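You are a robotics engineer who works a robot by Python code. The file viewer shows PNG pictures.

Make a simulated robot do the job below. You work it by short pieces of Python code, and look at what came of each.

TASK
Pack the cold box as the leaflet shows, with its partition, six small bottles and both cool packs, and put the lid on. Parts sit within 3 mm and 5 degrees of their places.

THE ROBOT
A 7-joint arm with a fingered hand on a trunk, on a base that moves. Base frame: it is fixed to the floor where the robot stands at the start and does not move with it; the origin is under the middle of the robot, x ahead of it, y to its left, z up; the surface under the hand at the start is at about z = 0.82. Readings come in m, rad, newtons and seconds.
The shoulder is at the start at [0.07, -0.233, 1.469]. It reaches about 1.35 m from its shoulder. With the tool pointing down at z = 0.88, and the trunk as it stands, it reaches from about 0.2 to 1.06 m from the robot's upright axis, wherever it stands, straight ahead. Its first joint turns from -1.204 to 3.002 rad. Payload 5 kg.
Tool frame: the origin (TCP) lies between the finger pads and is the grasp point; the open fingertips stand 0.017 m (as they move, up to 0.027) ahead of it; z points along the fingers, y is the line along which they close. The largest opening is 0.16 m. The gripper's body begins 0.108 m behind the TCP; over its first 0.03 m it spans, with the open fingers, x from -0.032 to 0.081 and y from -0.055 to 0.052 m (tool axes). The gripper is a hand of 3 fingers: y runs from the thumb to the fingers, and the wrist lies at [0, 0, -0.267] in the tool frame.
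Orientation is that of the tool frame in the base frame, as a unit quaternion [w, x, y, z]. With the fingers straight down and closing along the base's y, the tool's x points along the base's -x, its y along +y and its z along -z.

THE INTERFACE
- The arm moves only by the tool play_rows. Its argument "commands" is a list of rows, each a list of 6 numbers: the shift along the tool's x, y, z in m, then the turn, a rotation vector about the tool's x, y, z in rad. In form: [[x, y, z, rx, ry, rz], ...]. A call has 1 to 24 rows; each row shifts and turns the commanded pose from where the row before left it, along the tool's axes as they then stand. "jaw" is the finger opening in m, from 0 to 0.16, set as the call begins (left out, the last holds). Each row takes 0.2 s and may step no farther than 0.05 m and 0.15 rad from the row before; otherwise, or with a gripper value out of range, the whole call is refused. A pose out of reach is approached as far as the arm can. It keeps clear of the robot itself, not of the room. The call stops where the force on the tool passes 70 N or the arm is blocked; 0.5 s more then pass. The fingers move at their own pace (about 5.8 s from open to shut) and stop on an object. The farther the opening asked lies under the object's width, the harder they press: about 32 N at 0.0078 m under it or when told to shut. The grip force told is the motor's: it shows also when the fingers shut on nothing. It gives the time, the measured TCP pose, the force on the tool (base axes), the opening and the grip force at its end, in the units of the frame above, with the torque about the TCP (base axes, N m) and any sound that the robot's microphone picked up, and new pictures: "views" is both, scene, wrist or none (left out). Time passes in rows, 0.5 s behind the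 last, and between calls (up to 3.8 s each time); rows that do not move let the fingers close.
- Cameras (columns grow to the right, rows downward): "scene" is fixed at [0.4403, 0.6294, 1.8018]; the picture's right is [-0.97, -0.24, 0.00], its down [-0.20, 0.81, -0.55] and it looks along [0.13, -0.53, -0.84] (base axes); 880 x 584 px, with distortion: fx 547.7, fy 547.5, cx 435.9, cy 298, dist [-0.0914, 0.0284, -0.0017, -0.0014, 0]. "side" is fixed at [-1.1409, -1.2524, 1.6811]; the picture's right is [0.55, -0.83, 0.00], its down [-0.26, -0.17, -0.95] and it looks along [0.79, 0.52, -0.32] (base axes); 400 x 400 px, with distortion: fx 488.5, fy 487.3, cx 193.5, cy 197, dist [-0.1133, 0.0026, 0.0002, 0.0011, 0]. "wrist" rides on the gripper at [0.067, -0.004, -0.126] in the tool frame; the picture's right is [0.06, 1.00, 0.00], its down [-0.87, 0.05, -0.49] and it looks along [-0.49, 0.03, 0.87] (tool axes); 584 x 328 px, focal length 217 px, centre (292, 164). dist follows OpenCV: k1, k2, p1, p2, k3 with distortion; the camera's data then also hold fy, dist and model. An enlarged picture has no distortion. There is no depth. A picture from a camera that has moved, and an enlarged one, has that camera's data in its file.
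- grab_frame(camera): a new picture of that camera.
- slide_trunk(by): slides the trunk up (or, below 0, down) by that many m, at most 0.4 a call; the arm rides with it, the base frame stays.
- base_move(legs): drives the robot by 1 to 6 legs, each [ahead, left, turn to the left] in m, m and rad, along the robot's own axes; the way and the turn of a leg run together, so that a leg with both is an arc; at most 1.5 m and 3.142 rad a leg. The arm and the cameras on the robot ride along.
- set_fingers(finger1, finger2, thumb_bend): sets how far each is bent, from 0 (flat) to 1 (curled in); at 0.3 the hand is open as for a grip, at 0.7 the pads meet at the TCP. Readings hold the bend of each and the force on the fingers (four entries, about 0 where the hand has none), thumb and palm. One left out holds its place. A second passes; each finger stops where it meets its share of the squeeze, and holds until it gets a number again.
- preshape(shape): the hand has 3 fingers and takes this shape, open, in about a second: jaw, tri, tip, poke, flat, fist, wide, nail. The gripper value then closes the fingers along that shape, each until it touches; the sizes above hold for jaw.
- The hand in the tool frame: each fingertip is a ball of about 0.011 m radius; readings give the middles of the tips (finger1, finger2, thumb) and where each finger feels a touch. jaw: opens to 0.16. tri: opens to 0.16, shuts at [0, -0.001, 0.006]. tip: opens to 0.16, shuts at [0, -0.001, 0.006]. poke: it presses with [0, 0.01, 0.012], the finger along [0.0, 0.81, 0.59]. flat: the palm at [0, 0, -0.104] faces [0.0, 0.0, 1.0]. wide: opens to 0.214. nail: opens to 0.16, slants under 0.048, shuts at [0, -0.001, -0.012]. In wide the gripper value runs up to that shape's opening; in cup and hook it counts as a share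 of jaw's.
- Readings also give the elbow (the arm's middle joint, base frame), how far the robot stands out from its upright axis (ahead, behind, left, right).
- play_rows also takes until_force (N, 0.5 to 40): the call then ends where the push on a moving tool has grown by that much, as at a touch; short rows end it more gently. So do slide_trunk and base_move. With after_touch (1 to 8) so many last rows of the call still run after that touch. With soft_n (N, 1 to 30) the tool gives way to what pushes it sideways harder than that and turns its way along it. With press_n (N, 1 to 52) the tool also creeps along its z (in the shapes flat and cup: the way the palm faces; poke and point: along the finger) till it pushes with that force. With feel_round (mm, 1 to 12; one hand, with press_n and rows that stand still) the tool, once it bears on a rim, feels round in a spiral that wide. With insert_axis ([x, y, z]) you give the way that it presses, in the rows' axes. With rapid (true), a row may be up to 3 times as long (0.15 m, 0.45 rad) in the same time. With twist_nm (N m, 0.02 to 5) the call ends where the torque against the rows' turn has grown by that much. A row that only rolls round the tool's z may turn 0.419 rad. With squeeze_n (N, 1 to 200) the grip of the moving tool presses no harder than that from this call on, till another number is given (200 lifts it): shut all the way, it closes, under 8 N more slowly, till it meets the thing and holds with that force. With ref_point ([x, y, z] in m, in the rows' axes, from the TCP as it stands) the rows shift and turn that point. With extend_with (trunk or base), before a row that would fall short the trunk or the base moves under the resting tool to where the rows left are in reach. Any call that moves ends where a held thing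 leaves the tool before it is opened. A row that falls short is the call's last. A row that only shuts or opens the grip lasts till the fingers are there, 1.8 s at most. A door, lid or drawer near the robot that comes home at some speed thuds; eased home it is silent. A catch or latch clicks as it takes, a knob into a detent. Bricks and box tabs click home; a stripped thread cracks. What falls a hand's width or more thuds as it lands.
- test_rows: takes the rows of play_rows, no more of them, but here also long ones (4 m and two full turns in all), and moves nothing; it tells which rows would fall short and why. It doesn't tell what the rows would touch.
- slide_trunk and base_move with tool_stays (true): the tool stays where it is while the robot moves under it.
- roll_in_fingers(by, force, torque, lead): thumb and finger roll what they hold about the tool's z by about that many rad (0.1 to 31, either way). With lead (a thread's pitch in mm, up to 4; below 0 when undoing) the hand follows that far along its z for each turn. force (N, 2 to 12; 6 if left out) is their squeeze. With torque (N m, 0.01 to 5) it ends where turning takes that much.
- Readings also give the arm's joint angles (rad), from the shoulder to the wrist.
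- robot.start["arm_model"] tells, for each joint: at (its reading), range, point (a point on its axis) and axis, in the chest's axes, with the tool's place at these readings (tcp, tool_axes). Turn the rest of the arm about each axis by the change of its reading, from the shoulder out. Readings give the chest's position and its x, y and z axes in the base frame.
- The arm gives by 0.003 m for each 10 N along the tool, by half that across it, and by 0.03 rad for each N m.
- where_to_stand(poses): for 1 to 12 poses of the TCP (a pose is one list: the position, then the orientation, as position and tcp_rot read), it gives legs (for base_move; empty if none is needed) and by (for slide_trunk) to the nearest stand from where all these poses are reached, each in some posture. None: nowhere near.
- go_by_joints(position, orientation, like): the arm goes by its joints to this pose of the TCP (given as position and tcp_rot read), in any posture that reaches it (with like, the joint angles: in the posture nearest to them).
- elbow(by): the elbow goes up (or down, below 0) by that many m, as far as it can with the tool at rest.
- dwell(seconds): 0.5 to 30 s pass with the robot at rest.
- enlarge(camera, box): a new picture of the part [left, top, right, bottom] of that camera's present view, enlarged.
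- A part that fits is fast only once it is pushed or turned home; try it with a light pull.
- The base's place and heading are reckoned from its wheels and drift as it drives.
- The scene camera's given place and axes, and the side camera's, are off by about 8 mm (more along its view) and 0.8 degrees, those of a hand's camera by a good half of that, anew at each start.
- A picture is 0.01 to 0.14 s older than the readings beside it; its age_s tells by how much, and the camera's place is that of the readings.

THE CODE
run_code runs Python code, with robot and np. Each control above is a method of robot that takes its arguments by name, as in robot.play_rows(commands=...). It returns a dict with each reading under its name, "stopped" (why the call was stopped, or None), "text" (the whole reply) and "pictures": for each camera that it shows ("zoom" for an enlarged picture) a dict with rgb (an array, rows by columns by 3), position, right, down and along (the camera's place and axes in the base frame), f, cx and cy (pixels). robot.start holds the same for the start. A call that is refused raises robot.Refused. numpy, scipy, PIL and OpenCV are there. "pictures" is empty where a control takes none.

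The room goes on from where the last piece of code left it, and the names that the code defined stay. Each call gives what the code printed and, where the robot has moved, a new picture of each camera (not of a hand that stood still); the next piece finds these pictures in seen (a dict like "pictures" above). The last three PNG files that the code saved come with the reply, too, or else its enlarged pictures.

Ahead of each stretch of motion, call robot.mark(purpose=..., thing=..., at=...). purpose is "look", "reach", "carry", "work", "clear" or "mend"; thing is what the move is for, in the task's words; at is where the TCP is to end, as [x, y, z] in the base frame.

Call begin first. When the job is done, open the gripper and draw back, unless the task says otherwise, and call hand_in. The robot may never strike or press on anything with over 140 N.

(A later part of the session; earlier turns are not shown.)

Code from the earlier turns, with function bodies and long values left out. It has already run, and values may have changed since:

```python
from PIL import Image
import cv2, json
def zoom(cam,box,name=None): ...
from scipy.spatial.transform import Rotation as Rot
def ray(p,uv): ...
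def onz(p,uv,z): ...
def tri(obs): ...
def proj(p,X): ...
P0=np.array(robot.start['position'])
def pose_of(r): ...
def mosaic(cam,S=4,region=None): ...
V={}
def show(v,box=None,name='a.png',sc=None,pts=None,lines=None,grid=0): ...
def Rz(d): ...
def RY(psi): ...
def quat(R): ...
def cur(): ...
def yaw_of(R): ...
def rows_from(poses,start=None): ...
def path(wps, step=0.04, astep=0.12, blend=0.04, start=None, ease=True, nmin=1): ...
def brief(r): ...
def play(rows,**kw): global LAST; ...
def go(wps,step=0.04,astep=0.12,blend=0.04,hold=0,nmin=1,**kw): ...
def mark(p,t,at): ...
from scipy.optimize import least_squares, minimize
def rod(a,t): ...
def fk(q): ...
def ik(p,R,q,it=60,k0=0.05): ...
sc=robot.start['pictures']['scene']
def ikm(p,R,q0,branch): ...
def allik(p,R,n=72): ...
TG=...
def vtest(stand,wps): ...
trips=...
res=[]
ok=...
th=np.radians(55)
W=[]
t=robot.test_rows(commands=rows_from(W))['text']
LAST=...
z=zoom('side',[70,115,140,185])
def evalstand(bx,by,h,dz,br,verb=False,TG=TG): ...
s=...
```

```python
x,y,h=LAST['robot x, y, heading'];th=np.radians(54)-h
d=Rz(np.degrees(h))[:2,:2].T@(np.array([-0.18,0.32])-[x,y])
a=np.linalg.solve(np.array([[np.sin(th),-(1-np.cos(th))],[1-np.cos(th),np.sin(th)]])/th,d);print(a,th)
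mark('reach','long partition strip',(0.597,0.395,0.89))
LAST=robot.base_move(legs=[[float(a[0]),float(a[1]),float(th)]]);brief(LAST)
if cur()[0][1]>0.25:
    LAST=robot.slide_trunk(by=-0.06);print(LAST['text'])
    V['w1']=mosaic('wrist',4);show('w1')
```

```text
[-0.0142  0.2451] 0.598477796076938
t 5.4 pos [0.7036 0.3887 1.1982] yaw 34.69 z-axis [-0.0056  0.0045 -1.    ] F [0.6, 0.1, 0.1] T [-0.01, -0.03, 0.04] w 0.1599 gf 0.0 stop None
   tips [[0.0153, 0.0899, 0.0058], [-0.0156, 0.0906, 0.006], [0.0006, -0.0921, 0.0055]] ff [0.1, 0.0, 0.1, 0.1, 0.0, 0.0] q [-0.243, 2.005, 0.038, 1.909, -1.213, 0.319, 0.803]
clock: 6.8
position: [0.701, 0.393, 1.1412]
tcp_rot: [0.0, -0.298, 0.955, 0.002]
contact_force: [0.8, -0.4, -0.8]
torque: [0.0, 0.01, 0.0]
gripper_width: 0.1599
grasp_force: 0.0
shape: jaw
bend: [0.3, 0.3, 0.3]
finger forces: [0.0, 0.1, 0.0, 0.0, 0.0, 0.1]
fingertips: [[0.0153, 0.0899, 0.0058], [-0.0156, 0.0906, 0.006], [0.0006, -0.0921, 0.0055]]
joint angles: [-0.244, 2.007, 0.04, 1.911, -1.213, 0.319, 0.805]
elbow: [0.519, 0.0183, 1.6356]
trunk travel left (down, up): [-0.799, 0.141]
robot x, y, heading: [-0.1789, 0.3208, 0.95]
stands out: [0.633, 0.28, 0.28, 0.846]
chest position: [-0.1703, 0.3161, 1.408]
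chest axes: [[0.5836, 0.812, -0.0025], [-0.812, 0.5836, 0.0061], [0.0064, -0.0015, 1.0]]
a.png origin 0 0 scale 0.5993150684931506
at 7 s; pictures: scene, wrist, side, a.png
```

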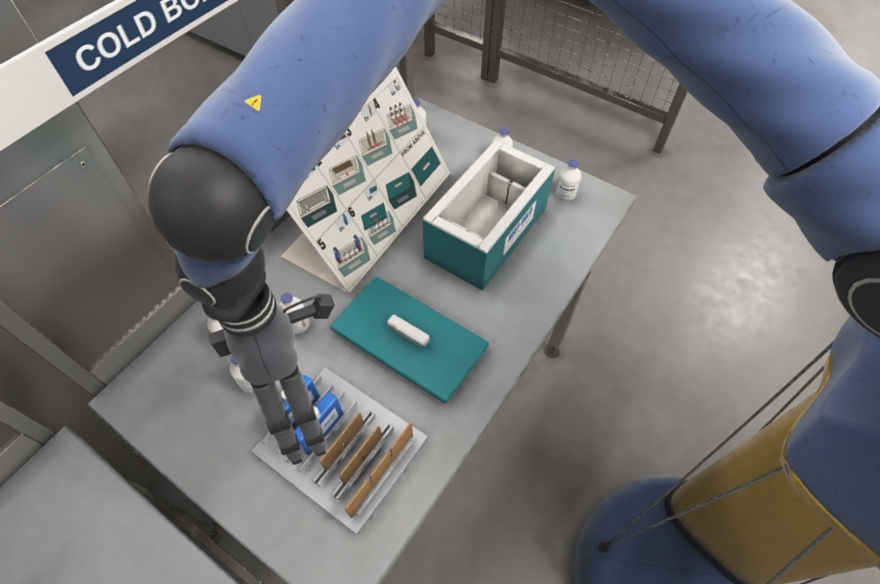

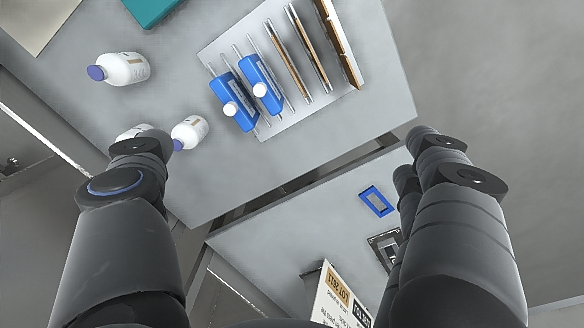

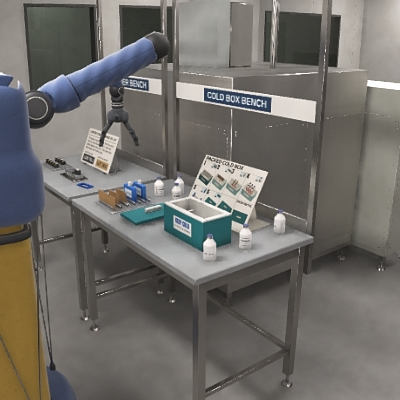

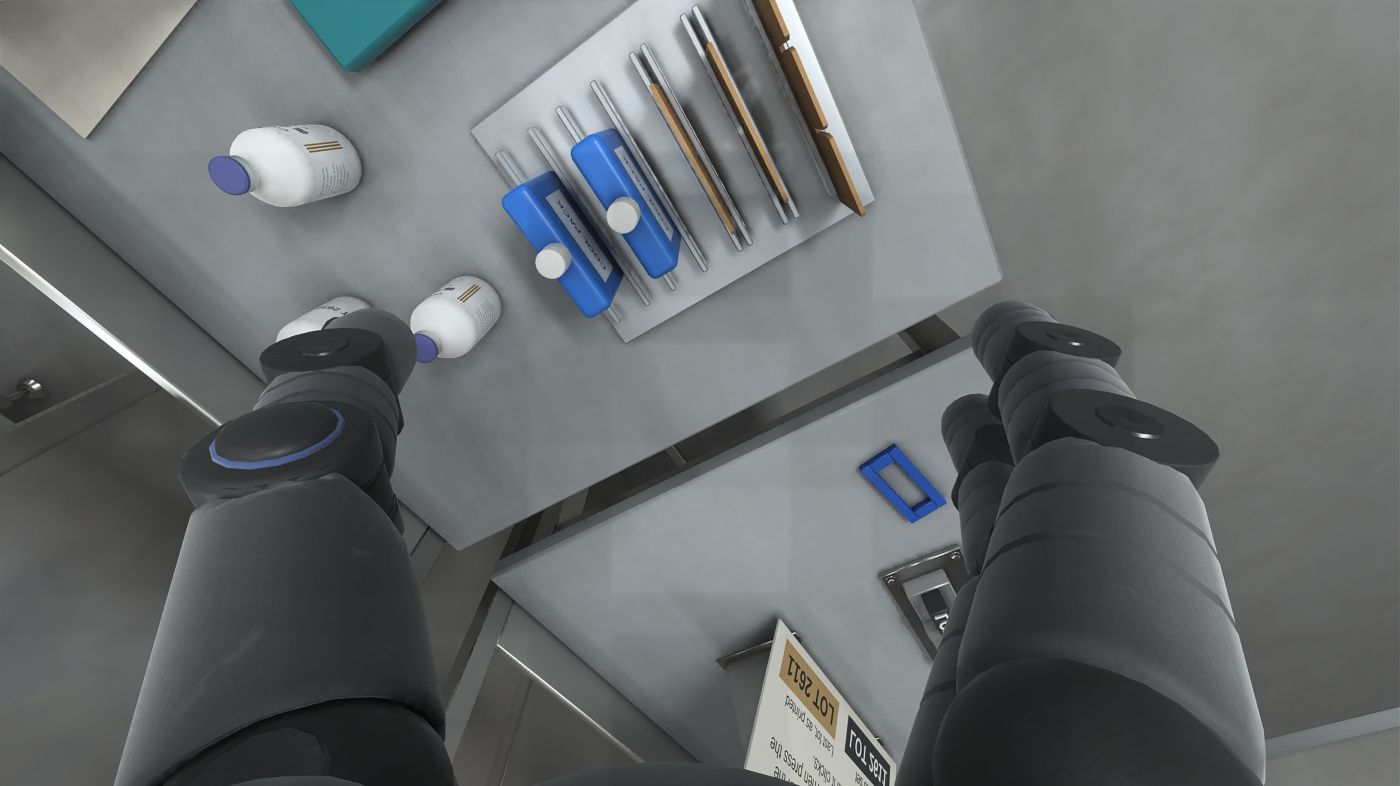

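```python
V['s1']=mosaic('scene',5,(200,280,440,540))
V['d1']=mosaic('side',6,(80,90,200,235))
show('w1',(700,0,1550,620),'a.png',sc=1.6)
show('s0',(350,1780,1350,2730),'b.png',sc=1.25)
show('d1',None,'c.png',sc=1.5)
```

```text
a.png origin 700 0 scale 1.6
b.png origin 350 1780 scale 1.25
c.png origin 0 0 scale 1.5
at 7 s; pictures: a.png, b.png, c.png
```

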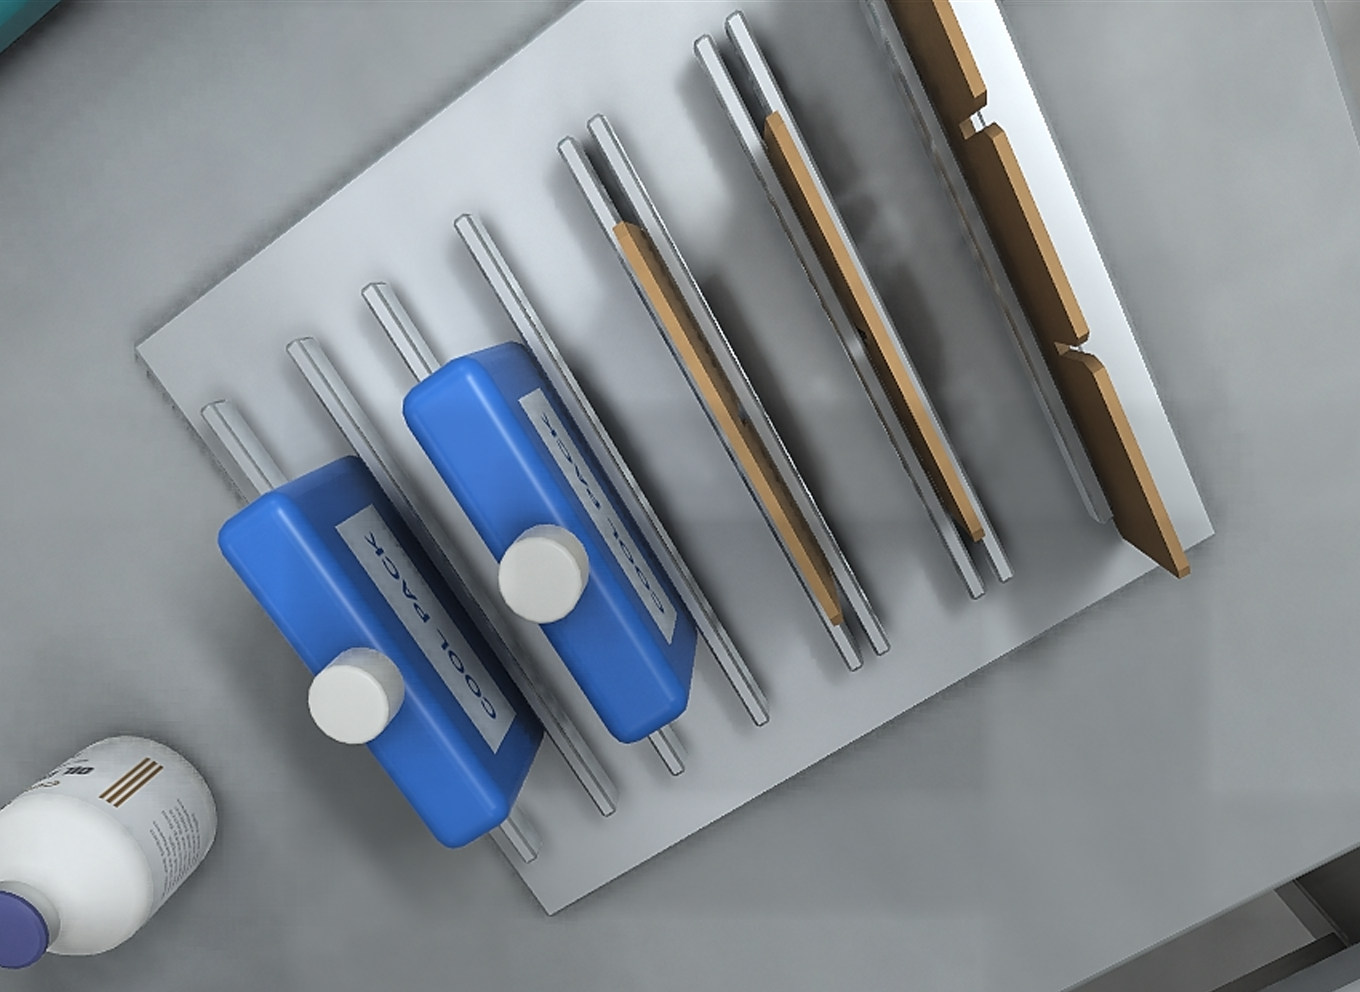

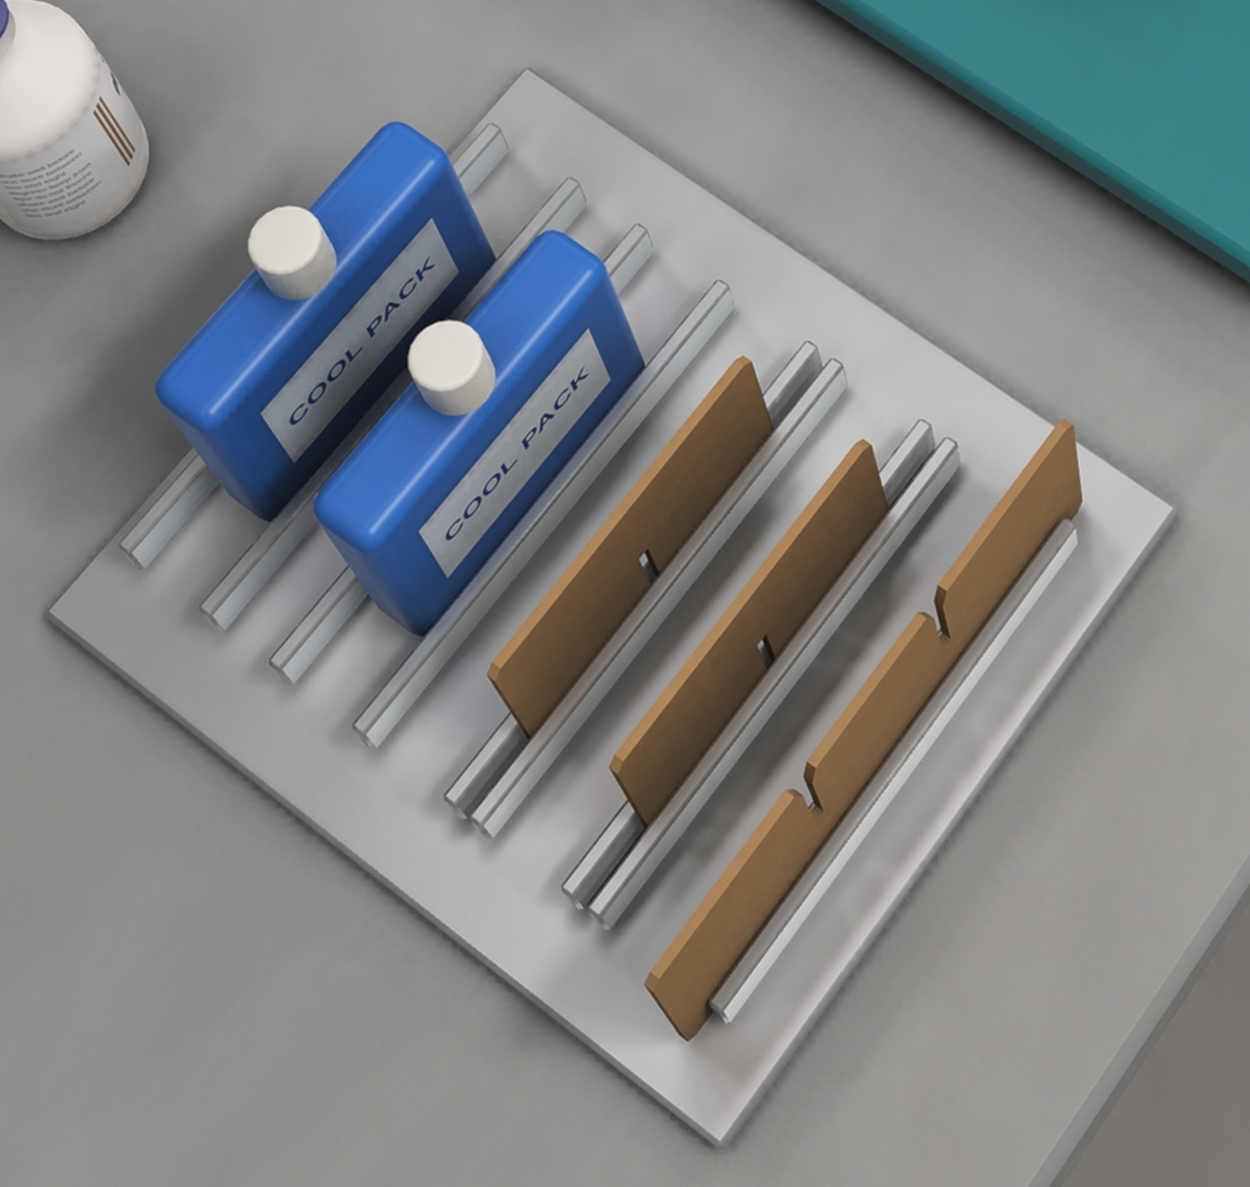

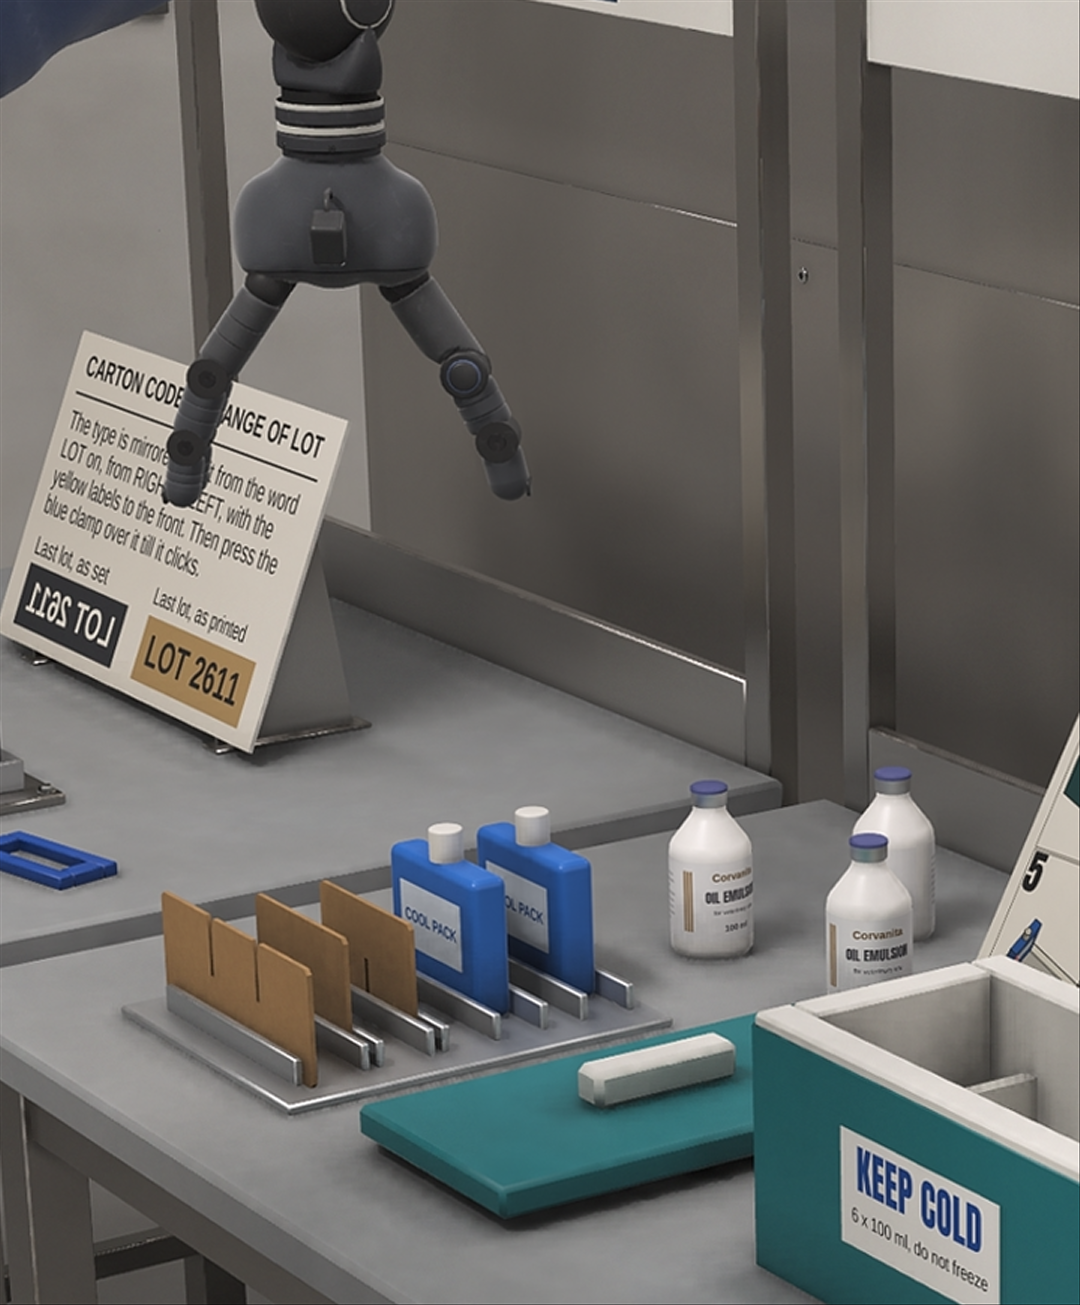

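```python
OBS={}
def add(v,org,sc,d):
    for k,uv in d.items(): OBS[(v,k)]=np.array(uv,float)/sc+np.array(org,float)
add('w1',(700,0),1.6,dict(rk1=(137,346),rk3=(1215,533),rk4=(550,915),pc1=(349,702),pc2=(540,582),l1a=(335,526),l1b=(372,505),l1c=(495,753),l1d=(516,714),l2a=(520,397),l2b=(541,388),l2c=(668,644),l2d=(677,621),Lp=(1184,571),c1p=(977,538),c1m=(773,115),c2p=(836,622),c2m=(622,226)))
add('s0',(350,1780),1.25,dict(rk1=(528,68),rk2=(1174,508),rk3=(721,1143),rk4=(47,612),pc1=(285,241),pc2=(444,356),l1a=(432,218),l1b=(460,270),l1c=(261,413),l1d=(294,463),l2a=(589,328),l2b=(611,377),l2c=(418,530),l2d=(447,578),Lp=(652,981),Lm=(1067,424),c1p=(617,765),c1m=(863,443),c2p=(494,671),c2m=(745,360)))
add('d1',(0,0),1.5,dict(rk1=(671,1021),rk2=(290,1106),rk3=(122,1009),pc1=(532,811),pc2=(445,828),l2a=(461,908),l2b=(462,972),l2c=(400,878),Lp=(165,891),Lm=(308,968),c1p=(260,895),c1m=(344,940),c2p=(324,880),c2m=(410,925),tb4=(828,799)))
sw=0.5993150684931506
add('w1',(0,0),sw,dict(lfb=(87,138),tb4=(458,551)))
add('w0',(0,0),sw,dict(rk1=(1247,256),lf2=(529,362),lf3=(658,72),lf4=(1070,254)))
add('s0',(0,0),1/2.8,dict(lfb=(197,459),lf1=(165,318),lf2=(398,103),lf3=(500,309),lf4=(320,521)))
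add('d0',(0,0),1/1.26,dict(lf1=(553,307),lf2=(850,389)))
def purple(v):
    im=V[v]['rgb'];hsv=cv2.cvtColor(cv2.GaussianBlur(im,(0,0),1),cv2.COLOR_RGB2HSV)
    m=((hsv[...,0]>111)&(hsv[...,0]<132)&(hsv[...,1]>60)&(hsv[...,2]>45)).astype(np.uint8)
    n,lab,st,ce=cv2.connectedComponentsWithStats(cv2.morphologyEx(m,cv2.MORPH_OPEN,np.ones((3,3))))
    return [(ce[i],st[i]) for i in range(1,n) if st[i,4]>150]
PT=dict(A=np.array([0.359,-0.3394,0.942]),B=np.array([0.5308,-0.4071,0.9424]),C=np.array([0.7654,-0.4577,0.9441]),D=np.array([0.8419,0.1606,0.9487]),E=np.array([0.9597,0.2262,0.9506]),F=np.array([0.8769,0.3015,0.9499]))
def addcaps(v,names,cam=None):
    pp=purple(v)
    for k in names:
        u=proj(cam or V[v],PT[k]);c,st=min(pp,key=lambda t:np.linalg.norm(t[0]-u));OBS[(v,k)]=c;print(v,k,c.round(1),(c-u).round(1),st[2:])
addcaps('s0','ABDEF');addcaps('d0','ABCDEF');addcaps('w0','CDF');addcaps('w1','D')
# nominal wrist mount
MP=np.mean([V[v]['R'].T@(V[v]['position']-V[v]['tcp']) for v in ('w0','w1')],0)
for v in ('w0','w1'): print(V[v]['R'].T@(V[v]['position']-V[v]['tcp']),(V[v]['R'].T@np.c_[V[v]['right'],V[v]['down'],V[v]['along']]).T.ravel())
def camR(p): return Rot.from_matrix(np.c_[p['right'],p['down'],p['along']]).as_matrix()
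CAL={'wrist':np.zeros(6),'scene':np.zeros(6),'side':np.zeros(6)};VN={}
def rv(x): return cv2.Rodrigues(np.array(x,float))[0]
def cam(v,CAL_=None,VN_=None):
    p=V[v] if isinstance(v,str) else v;c=(CAL_ or CAL)[p['cam']]
    if 'R0' not in p: p['R0']=camR(p)
    R=p['R0']@rv(c[3:]);o=p['position']+p['R0']@c[:3]
    n=(VN if VN_ is None else VN_).get(v) if isinstance(v,str) else None
    if n is not None:
        dR=rv(n[3:]);R=dR@R;o=p['tcp']+dR@(o-p['tcp'])+n[:3]
    return dict(position=o,right=R[:,0],down=R[:,1],along=R[:,2],f=p['f'],cx=p['cx'],cy=p['cy'],rgb=p['rgb'])
LEVEL=[list('ABCDEF'),['rk1','rk2','rk3','rk4'],['pc1','pc2'],['Lp','Lm','c1p','c1m','c2p','c2m'],['lf1','lf2'],['lf3','lf4'],['l1a','l1c','l2a','l2c'],['l1b','l1d','l2b','l2d']]
TIPOBS=[]  # (view, tool point, uv, sigma px)
def BA(verb=True):
    global CAL,VN
    from collections import Counter
    cnt=Counter(k for v,k in OBS);names=[k for k in cnt if cnt[k]>1]
    wv=sorted({v for v,k in OBS if V[v]['cam']=='wrist'})
    X0=[tri([(cam(v),uv) for (v,kk),uv in OBS.items() if kk==k])[0] for k in names]
    views=sorted({v for v,k in OBS}|{t[0] for t in TIPOBS});idx={k:i for i,k in enumerate(names)}
    per={v:([idx[k] for (vv,k) in OBS if vv==v and k in idx],np.array([uv for (vv,k),uv in OBS.items() if vv==v and k in idx]).reshape(-1,2)) for v in views}
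    def un(x): return dict(wrist=x[:6],scene=x[6:12],side=x[12:18]),{v:x[18+6*i:24+6*i] for i,v in enumerate(wv)},x[18+6*len(wv):].reshape(-1,3)
    def f(x,rep=False):
        C,N,X=un(x);r=[C['wrist']/np.r_[[.003]*3,[.005]*3],C['scene']/np.r_[[.008]*3,[.012]*3],C['side']/np.r_[[.012]*3,[.012]*3]]
        for v in wv: r.append(N[v]/(np.r_[.008,.008,.001,.002,.002,.012] if v=='w0' else np.r_[[.0006]*3,[.0015]*3]))
        cs={v:cam(v,C,N) for v in views}
        for v in views:
            c=cs[v];I,U=per[v];d=X[I]-c['position'];z=d@c['along']
            e=np.c_[c['cx']+c['f']*(d@c['right'])/z,c['cy']+c['f']*(d@c['down'])/z]-U;r.append(e.ravel()/1.2)
            if rep and len(I): print(v,'rms %.2f'%np.sqrt((e**2).mean()),[(names[i],ee.round(1)) for i,ee in zip(I,e) if np.abs(ee).max()>2.5],N.get(v,''))
        for v,t,uv,sg in TIPOBS:
            c=cam(v,C,{}) if V[v]['cam']=='wrist' else cs[v]
            e=proj(c,V[v]['tcp']+V[v]['R']@t)-uv;r.append(e/sg)
            if rep: print('tip',v,e.round(1))
        for g in LEVEL:
            I=[idx[k] for k in g if k in idx]
            if I: r.append((X[I,2]-X[I,2].mean())/0.0003)
        return np.concatenate(r)
    x0=np.r_[CAL['wrist'],CAL['scene'],CAL['side'],np.concatenate([VN.get(v,np.zeros(6)) for v in wv]),np.ravel(X0)]
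    s=least_squares(f,x0,loss='soft_l1',f_scale=2,x_scale=0.001,max_nfev=40)
    CAL,VN,X=un(s.x);PT.update({k:X[i] for k,i in idx.items()});sd=np.sqrt(np.diag(np.linalg.inv(s.jac.T@s.jac)))
    if verb:
        f(s.x,True);print(CAL);print('sd wrist',sd[:6],'sd pts',np.median(un(sd)[2],0))
    return names
TIPOBS=[('d1',V['d1']['tips'][2],np.array([508,480])/1.5,2.5),('d1',V['d1']['tips'][0],np.array([184,487])/1.5,2.5)]
for k in BA(): print(k,PT[k])
show('w1',(480,440,880,720),'a.png',sc=2.5,pts=[proj(cam('w1',None,{}),V['w1']['tcp']+V['w1']['R']@t) for t in V['w1']['tips']])
show('w1',(1500,440,1900,840),'b.png',sc=2.5,pts=[proj(cam('w1',None,{}),V['w1']['tcp']+V['w1']['R']@t) for t in V['w1']['tips']])
show('s1',(0,100,800,1100),'c.png',sc=1.2,pts=[proj(cam('s1'),V['w1']['tcp']+V['w1']['R']@t) for t in V['w1']['tips']])
```

```text
s0 A [2025.9  807.8] [-1.9 -2.1] [  49   36 1388]
s0 B [1673.5  646.2] [-0.9 -2.1] [  46   34 1263]
s0 D [ 577.2 1488.8] [-5.1 -7.3] [  59   51 2369]
s0 E [ 204.  1567.2] [-4.5 -7.7] [  63   53 2536]
s0 F [ 323.1 1796. ] [ -6.5 -10.5] [  65   59 2936]
d0 A [719.2 872.3] [-2.   3.7] [ 33  15 409]
d0 B [935.7 810.1] [-2.1  2.6] [ 31  13 355]
d0 C [1143.4  724.8] [-4.   3.7] [ 29  13 295]
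d0 D [518.  560.8] [-3.6  4.2] [ 23   9 175]
d0 E [534.7 515.6] [-2.8  3.6] [ 22   8 155]
d0 F [411.9 524.9] [-4.4  3.8] [ 23   9 169]
w0 C [805.5 391.7] [-6.5  5.7] [  50   51 1981]
w0 D [2013.6  632.4] [-83.1   4.2] [  50   40 1465]
w0 F [2228.1  705.5] [-93.4   1. ] [  51   36 1302]
w1 D [381.8 292. ] [ 6.3 11.2] [  70   65 3366]
[ 0.0674 -0.0047 -0.1258] [ 0.062   0.9981 -0.0028 -0.8698  0.0526 -0.4906 -0.4895  0.0328  0.8713]
[ 0.0672 -0.0056 -0.1274] [ 0.0636  0.998   0.0002 -0.8693  0.0554 -0.4913 -0.4904  0.031   0.871 ]
d0 rms 0.45 [] 
d1 rms 0.68 [] 
s0 rms 0.76 [('lf3', array([ 0.2, -4. ]))] 
w0 rms 0.78 [] [ 0.0006 -0.0066  0.0001  0.0008 -0.0002 -0.0063]
w1 rms 0.77 [('l2d', array([ 0.6, -2.9]))] [-0.0001  0.0001  0.0001 -0.001  -0.      0.0002]
tip d1 [ 0.7 -0.4]
tip d1 [-1.5 -0.6]
{'wrist': array([ 0.0027,  0.0016, -0.0023,  0.0045, -0.0015, -0.0025]), 'scene': array([-0.0071, -0.0032,  0.0059, -0.0046,  0.0007, -0.0024]), 'side': array([ 0.0012,  0.0075,  0.0012, -0.0046,  0.0091,  0.0015])}
sd wrist [0.0016 0.0025 0.0023 0.003  0.0024 0.0034] sd pts [0.003  0.0025 0.0022]
rk1 [0.7714 0.2251 0.8235]
rk3 [0.6129 0.5071 0.8235]
rk4 [0.8449 0.4198 0.8236]
pc1 [0.7819 0.3327 0.9293]
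pc2 [0.7284 0.3533 0.9294]
l1a [0.7584 0.304  0.8926]
l1b [0.7579 0.304  0.8543]
l1c [0.7831 0.3694 0.8926]
l1d [0.7825 0.3698 0.8543]
l2a [0.7039 0.3243 0.8926]
l2b [0.7037 0.3244 0.8543]
l2c [0.7291 0.3896 0.8926]
l2d [0.729  0.3906 0.8543]
Lp [0.6298 0.4839 0.8943]
c1p [0.6568 0.4356 0.8942]
c1m [0.6196 0.3375 0.8943]
c2p [0.6959 0.4207 0.8943]
c2m [0.6584 0.3231 0.8943]
rk2 [0.5399 0.3121 0.8236]
Lm [0.5675 0.3192 0.8944]
tb4 [1.1973 0.4167 0.8193]
lfb [ 0.9576 -0.0012  0.8285]
lf2 [ 0.7979 -0.3964  1.0845]
lf3 [ 0.6535 -0.3488  0.8274]
lf4 [0.7798 0.049  0.8278]
lf1 [0.9241 0.0059 1.0844]
A [ 0.3661 -0.3553  0.9227]
B [ 0.5401 -0.4234  0.9227]
D [0.8606 0.1469 0.9227]
E [0.9823 0.2137 0.9227]
F [0.898  0.2902 0.9227]
C [ 0.7722 -0.4754  0.9227]
a.png origin 480 440 scale 2.5
b.png origin 1500 440 scale 2.5
c.png origin 0 100 scale 1.2
at 7 s; pictures: a.png, b.png, c.png
```

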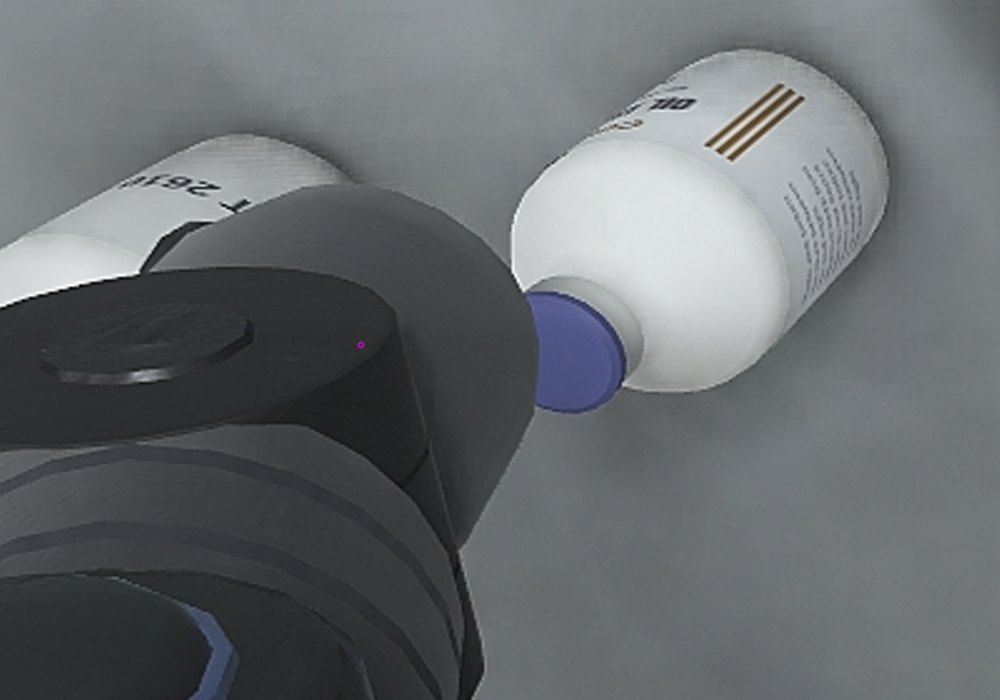

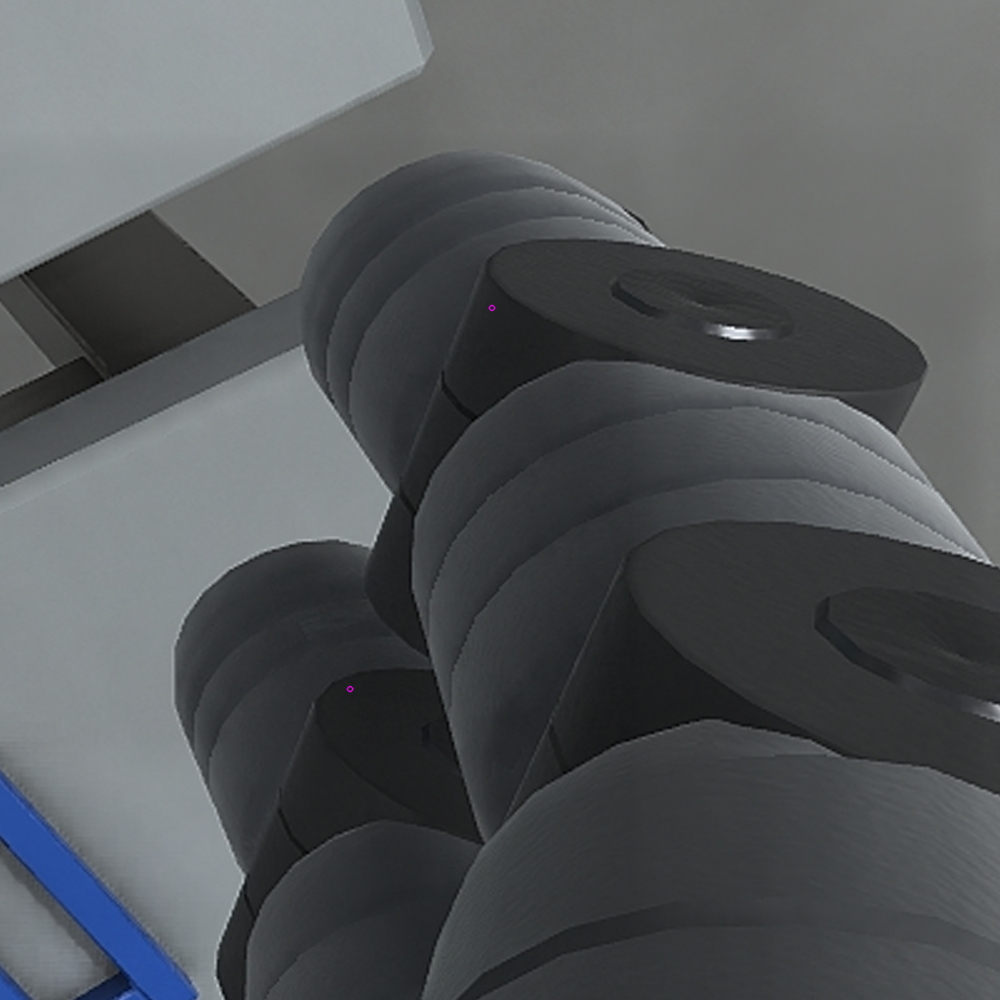

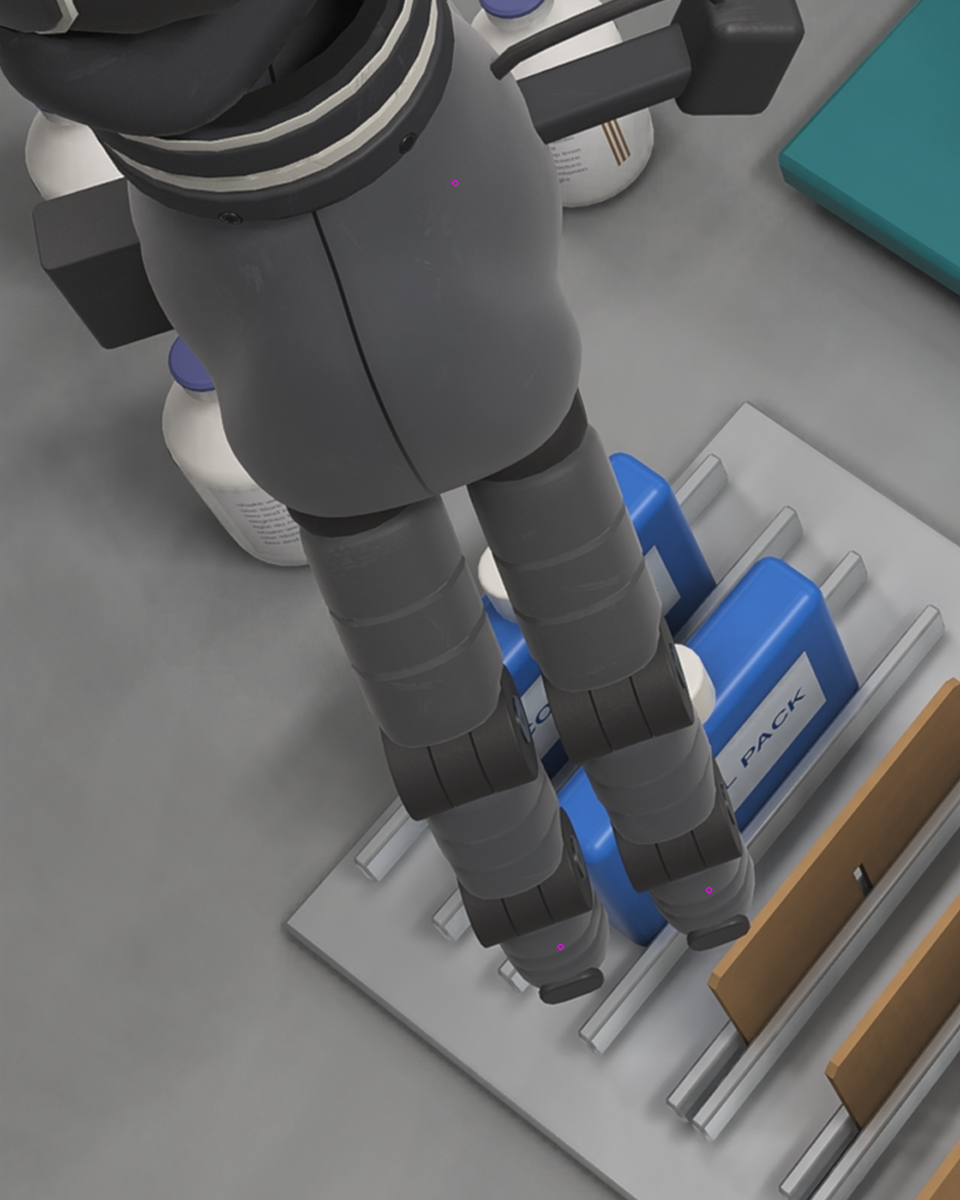

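```python
g=robot.grab_frame(camera='wrist');print(g.keys(),g['text']);print({k:v for k,v in g['pictures']['wrist'].items() if k!='rgb'});print(V['w1']['position'],V['w1']['along'])
show('s0',(1220,660,2000,1480),'a.png',sc=1.5)
show('d0',(400,600,900,1020),'b.png',sc=2.6)
show('w0',(1340,0,2336,500),'c.png',sc=1.4)
```

```text
dict_keys(['stopped', 'text', 'taken', 'pictures']) taken
{'position': array([0.649 , 0.3497, 1.2685]), 'right': array([-0.6199,  0.7847,  0.0035]), 'down': array([0.6841, 0.5381, 0.4925]), 'along': array([ 0.3847,  0.3077, -0.8703]), 'f': 216.6, 'cx': 292.0, 'cy': 164.0, 'age_s': 0.1}
[0.649  0.3497 1.2685] [ 0.3847  0.3077 -0.8703]
a.png origin 1220 660 scale 1.5
b.png origin 400 600 scale 2.6
c.png origin 1340 0 scale 1.4
at 7 s; pictures: a.png, b.png, c.png
```

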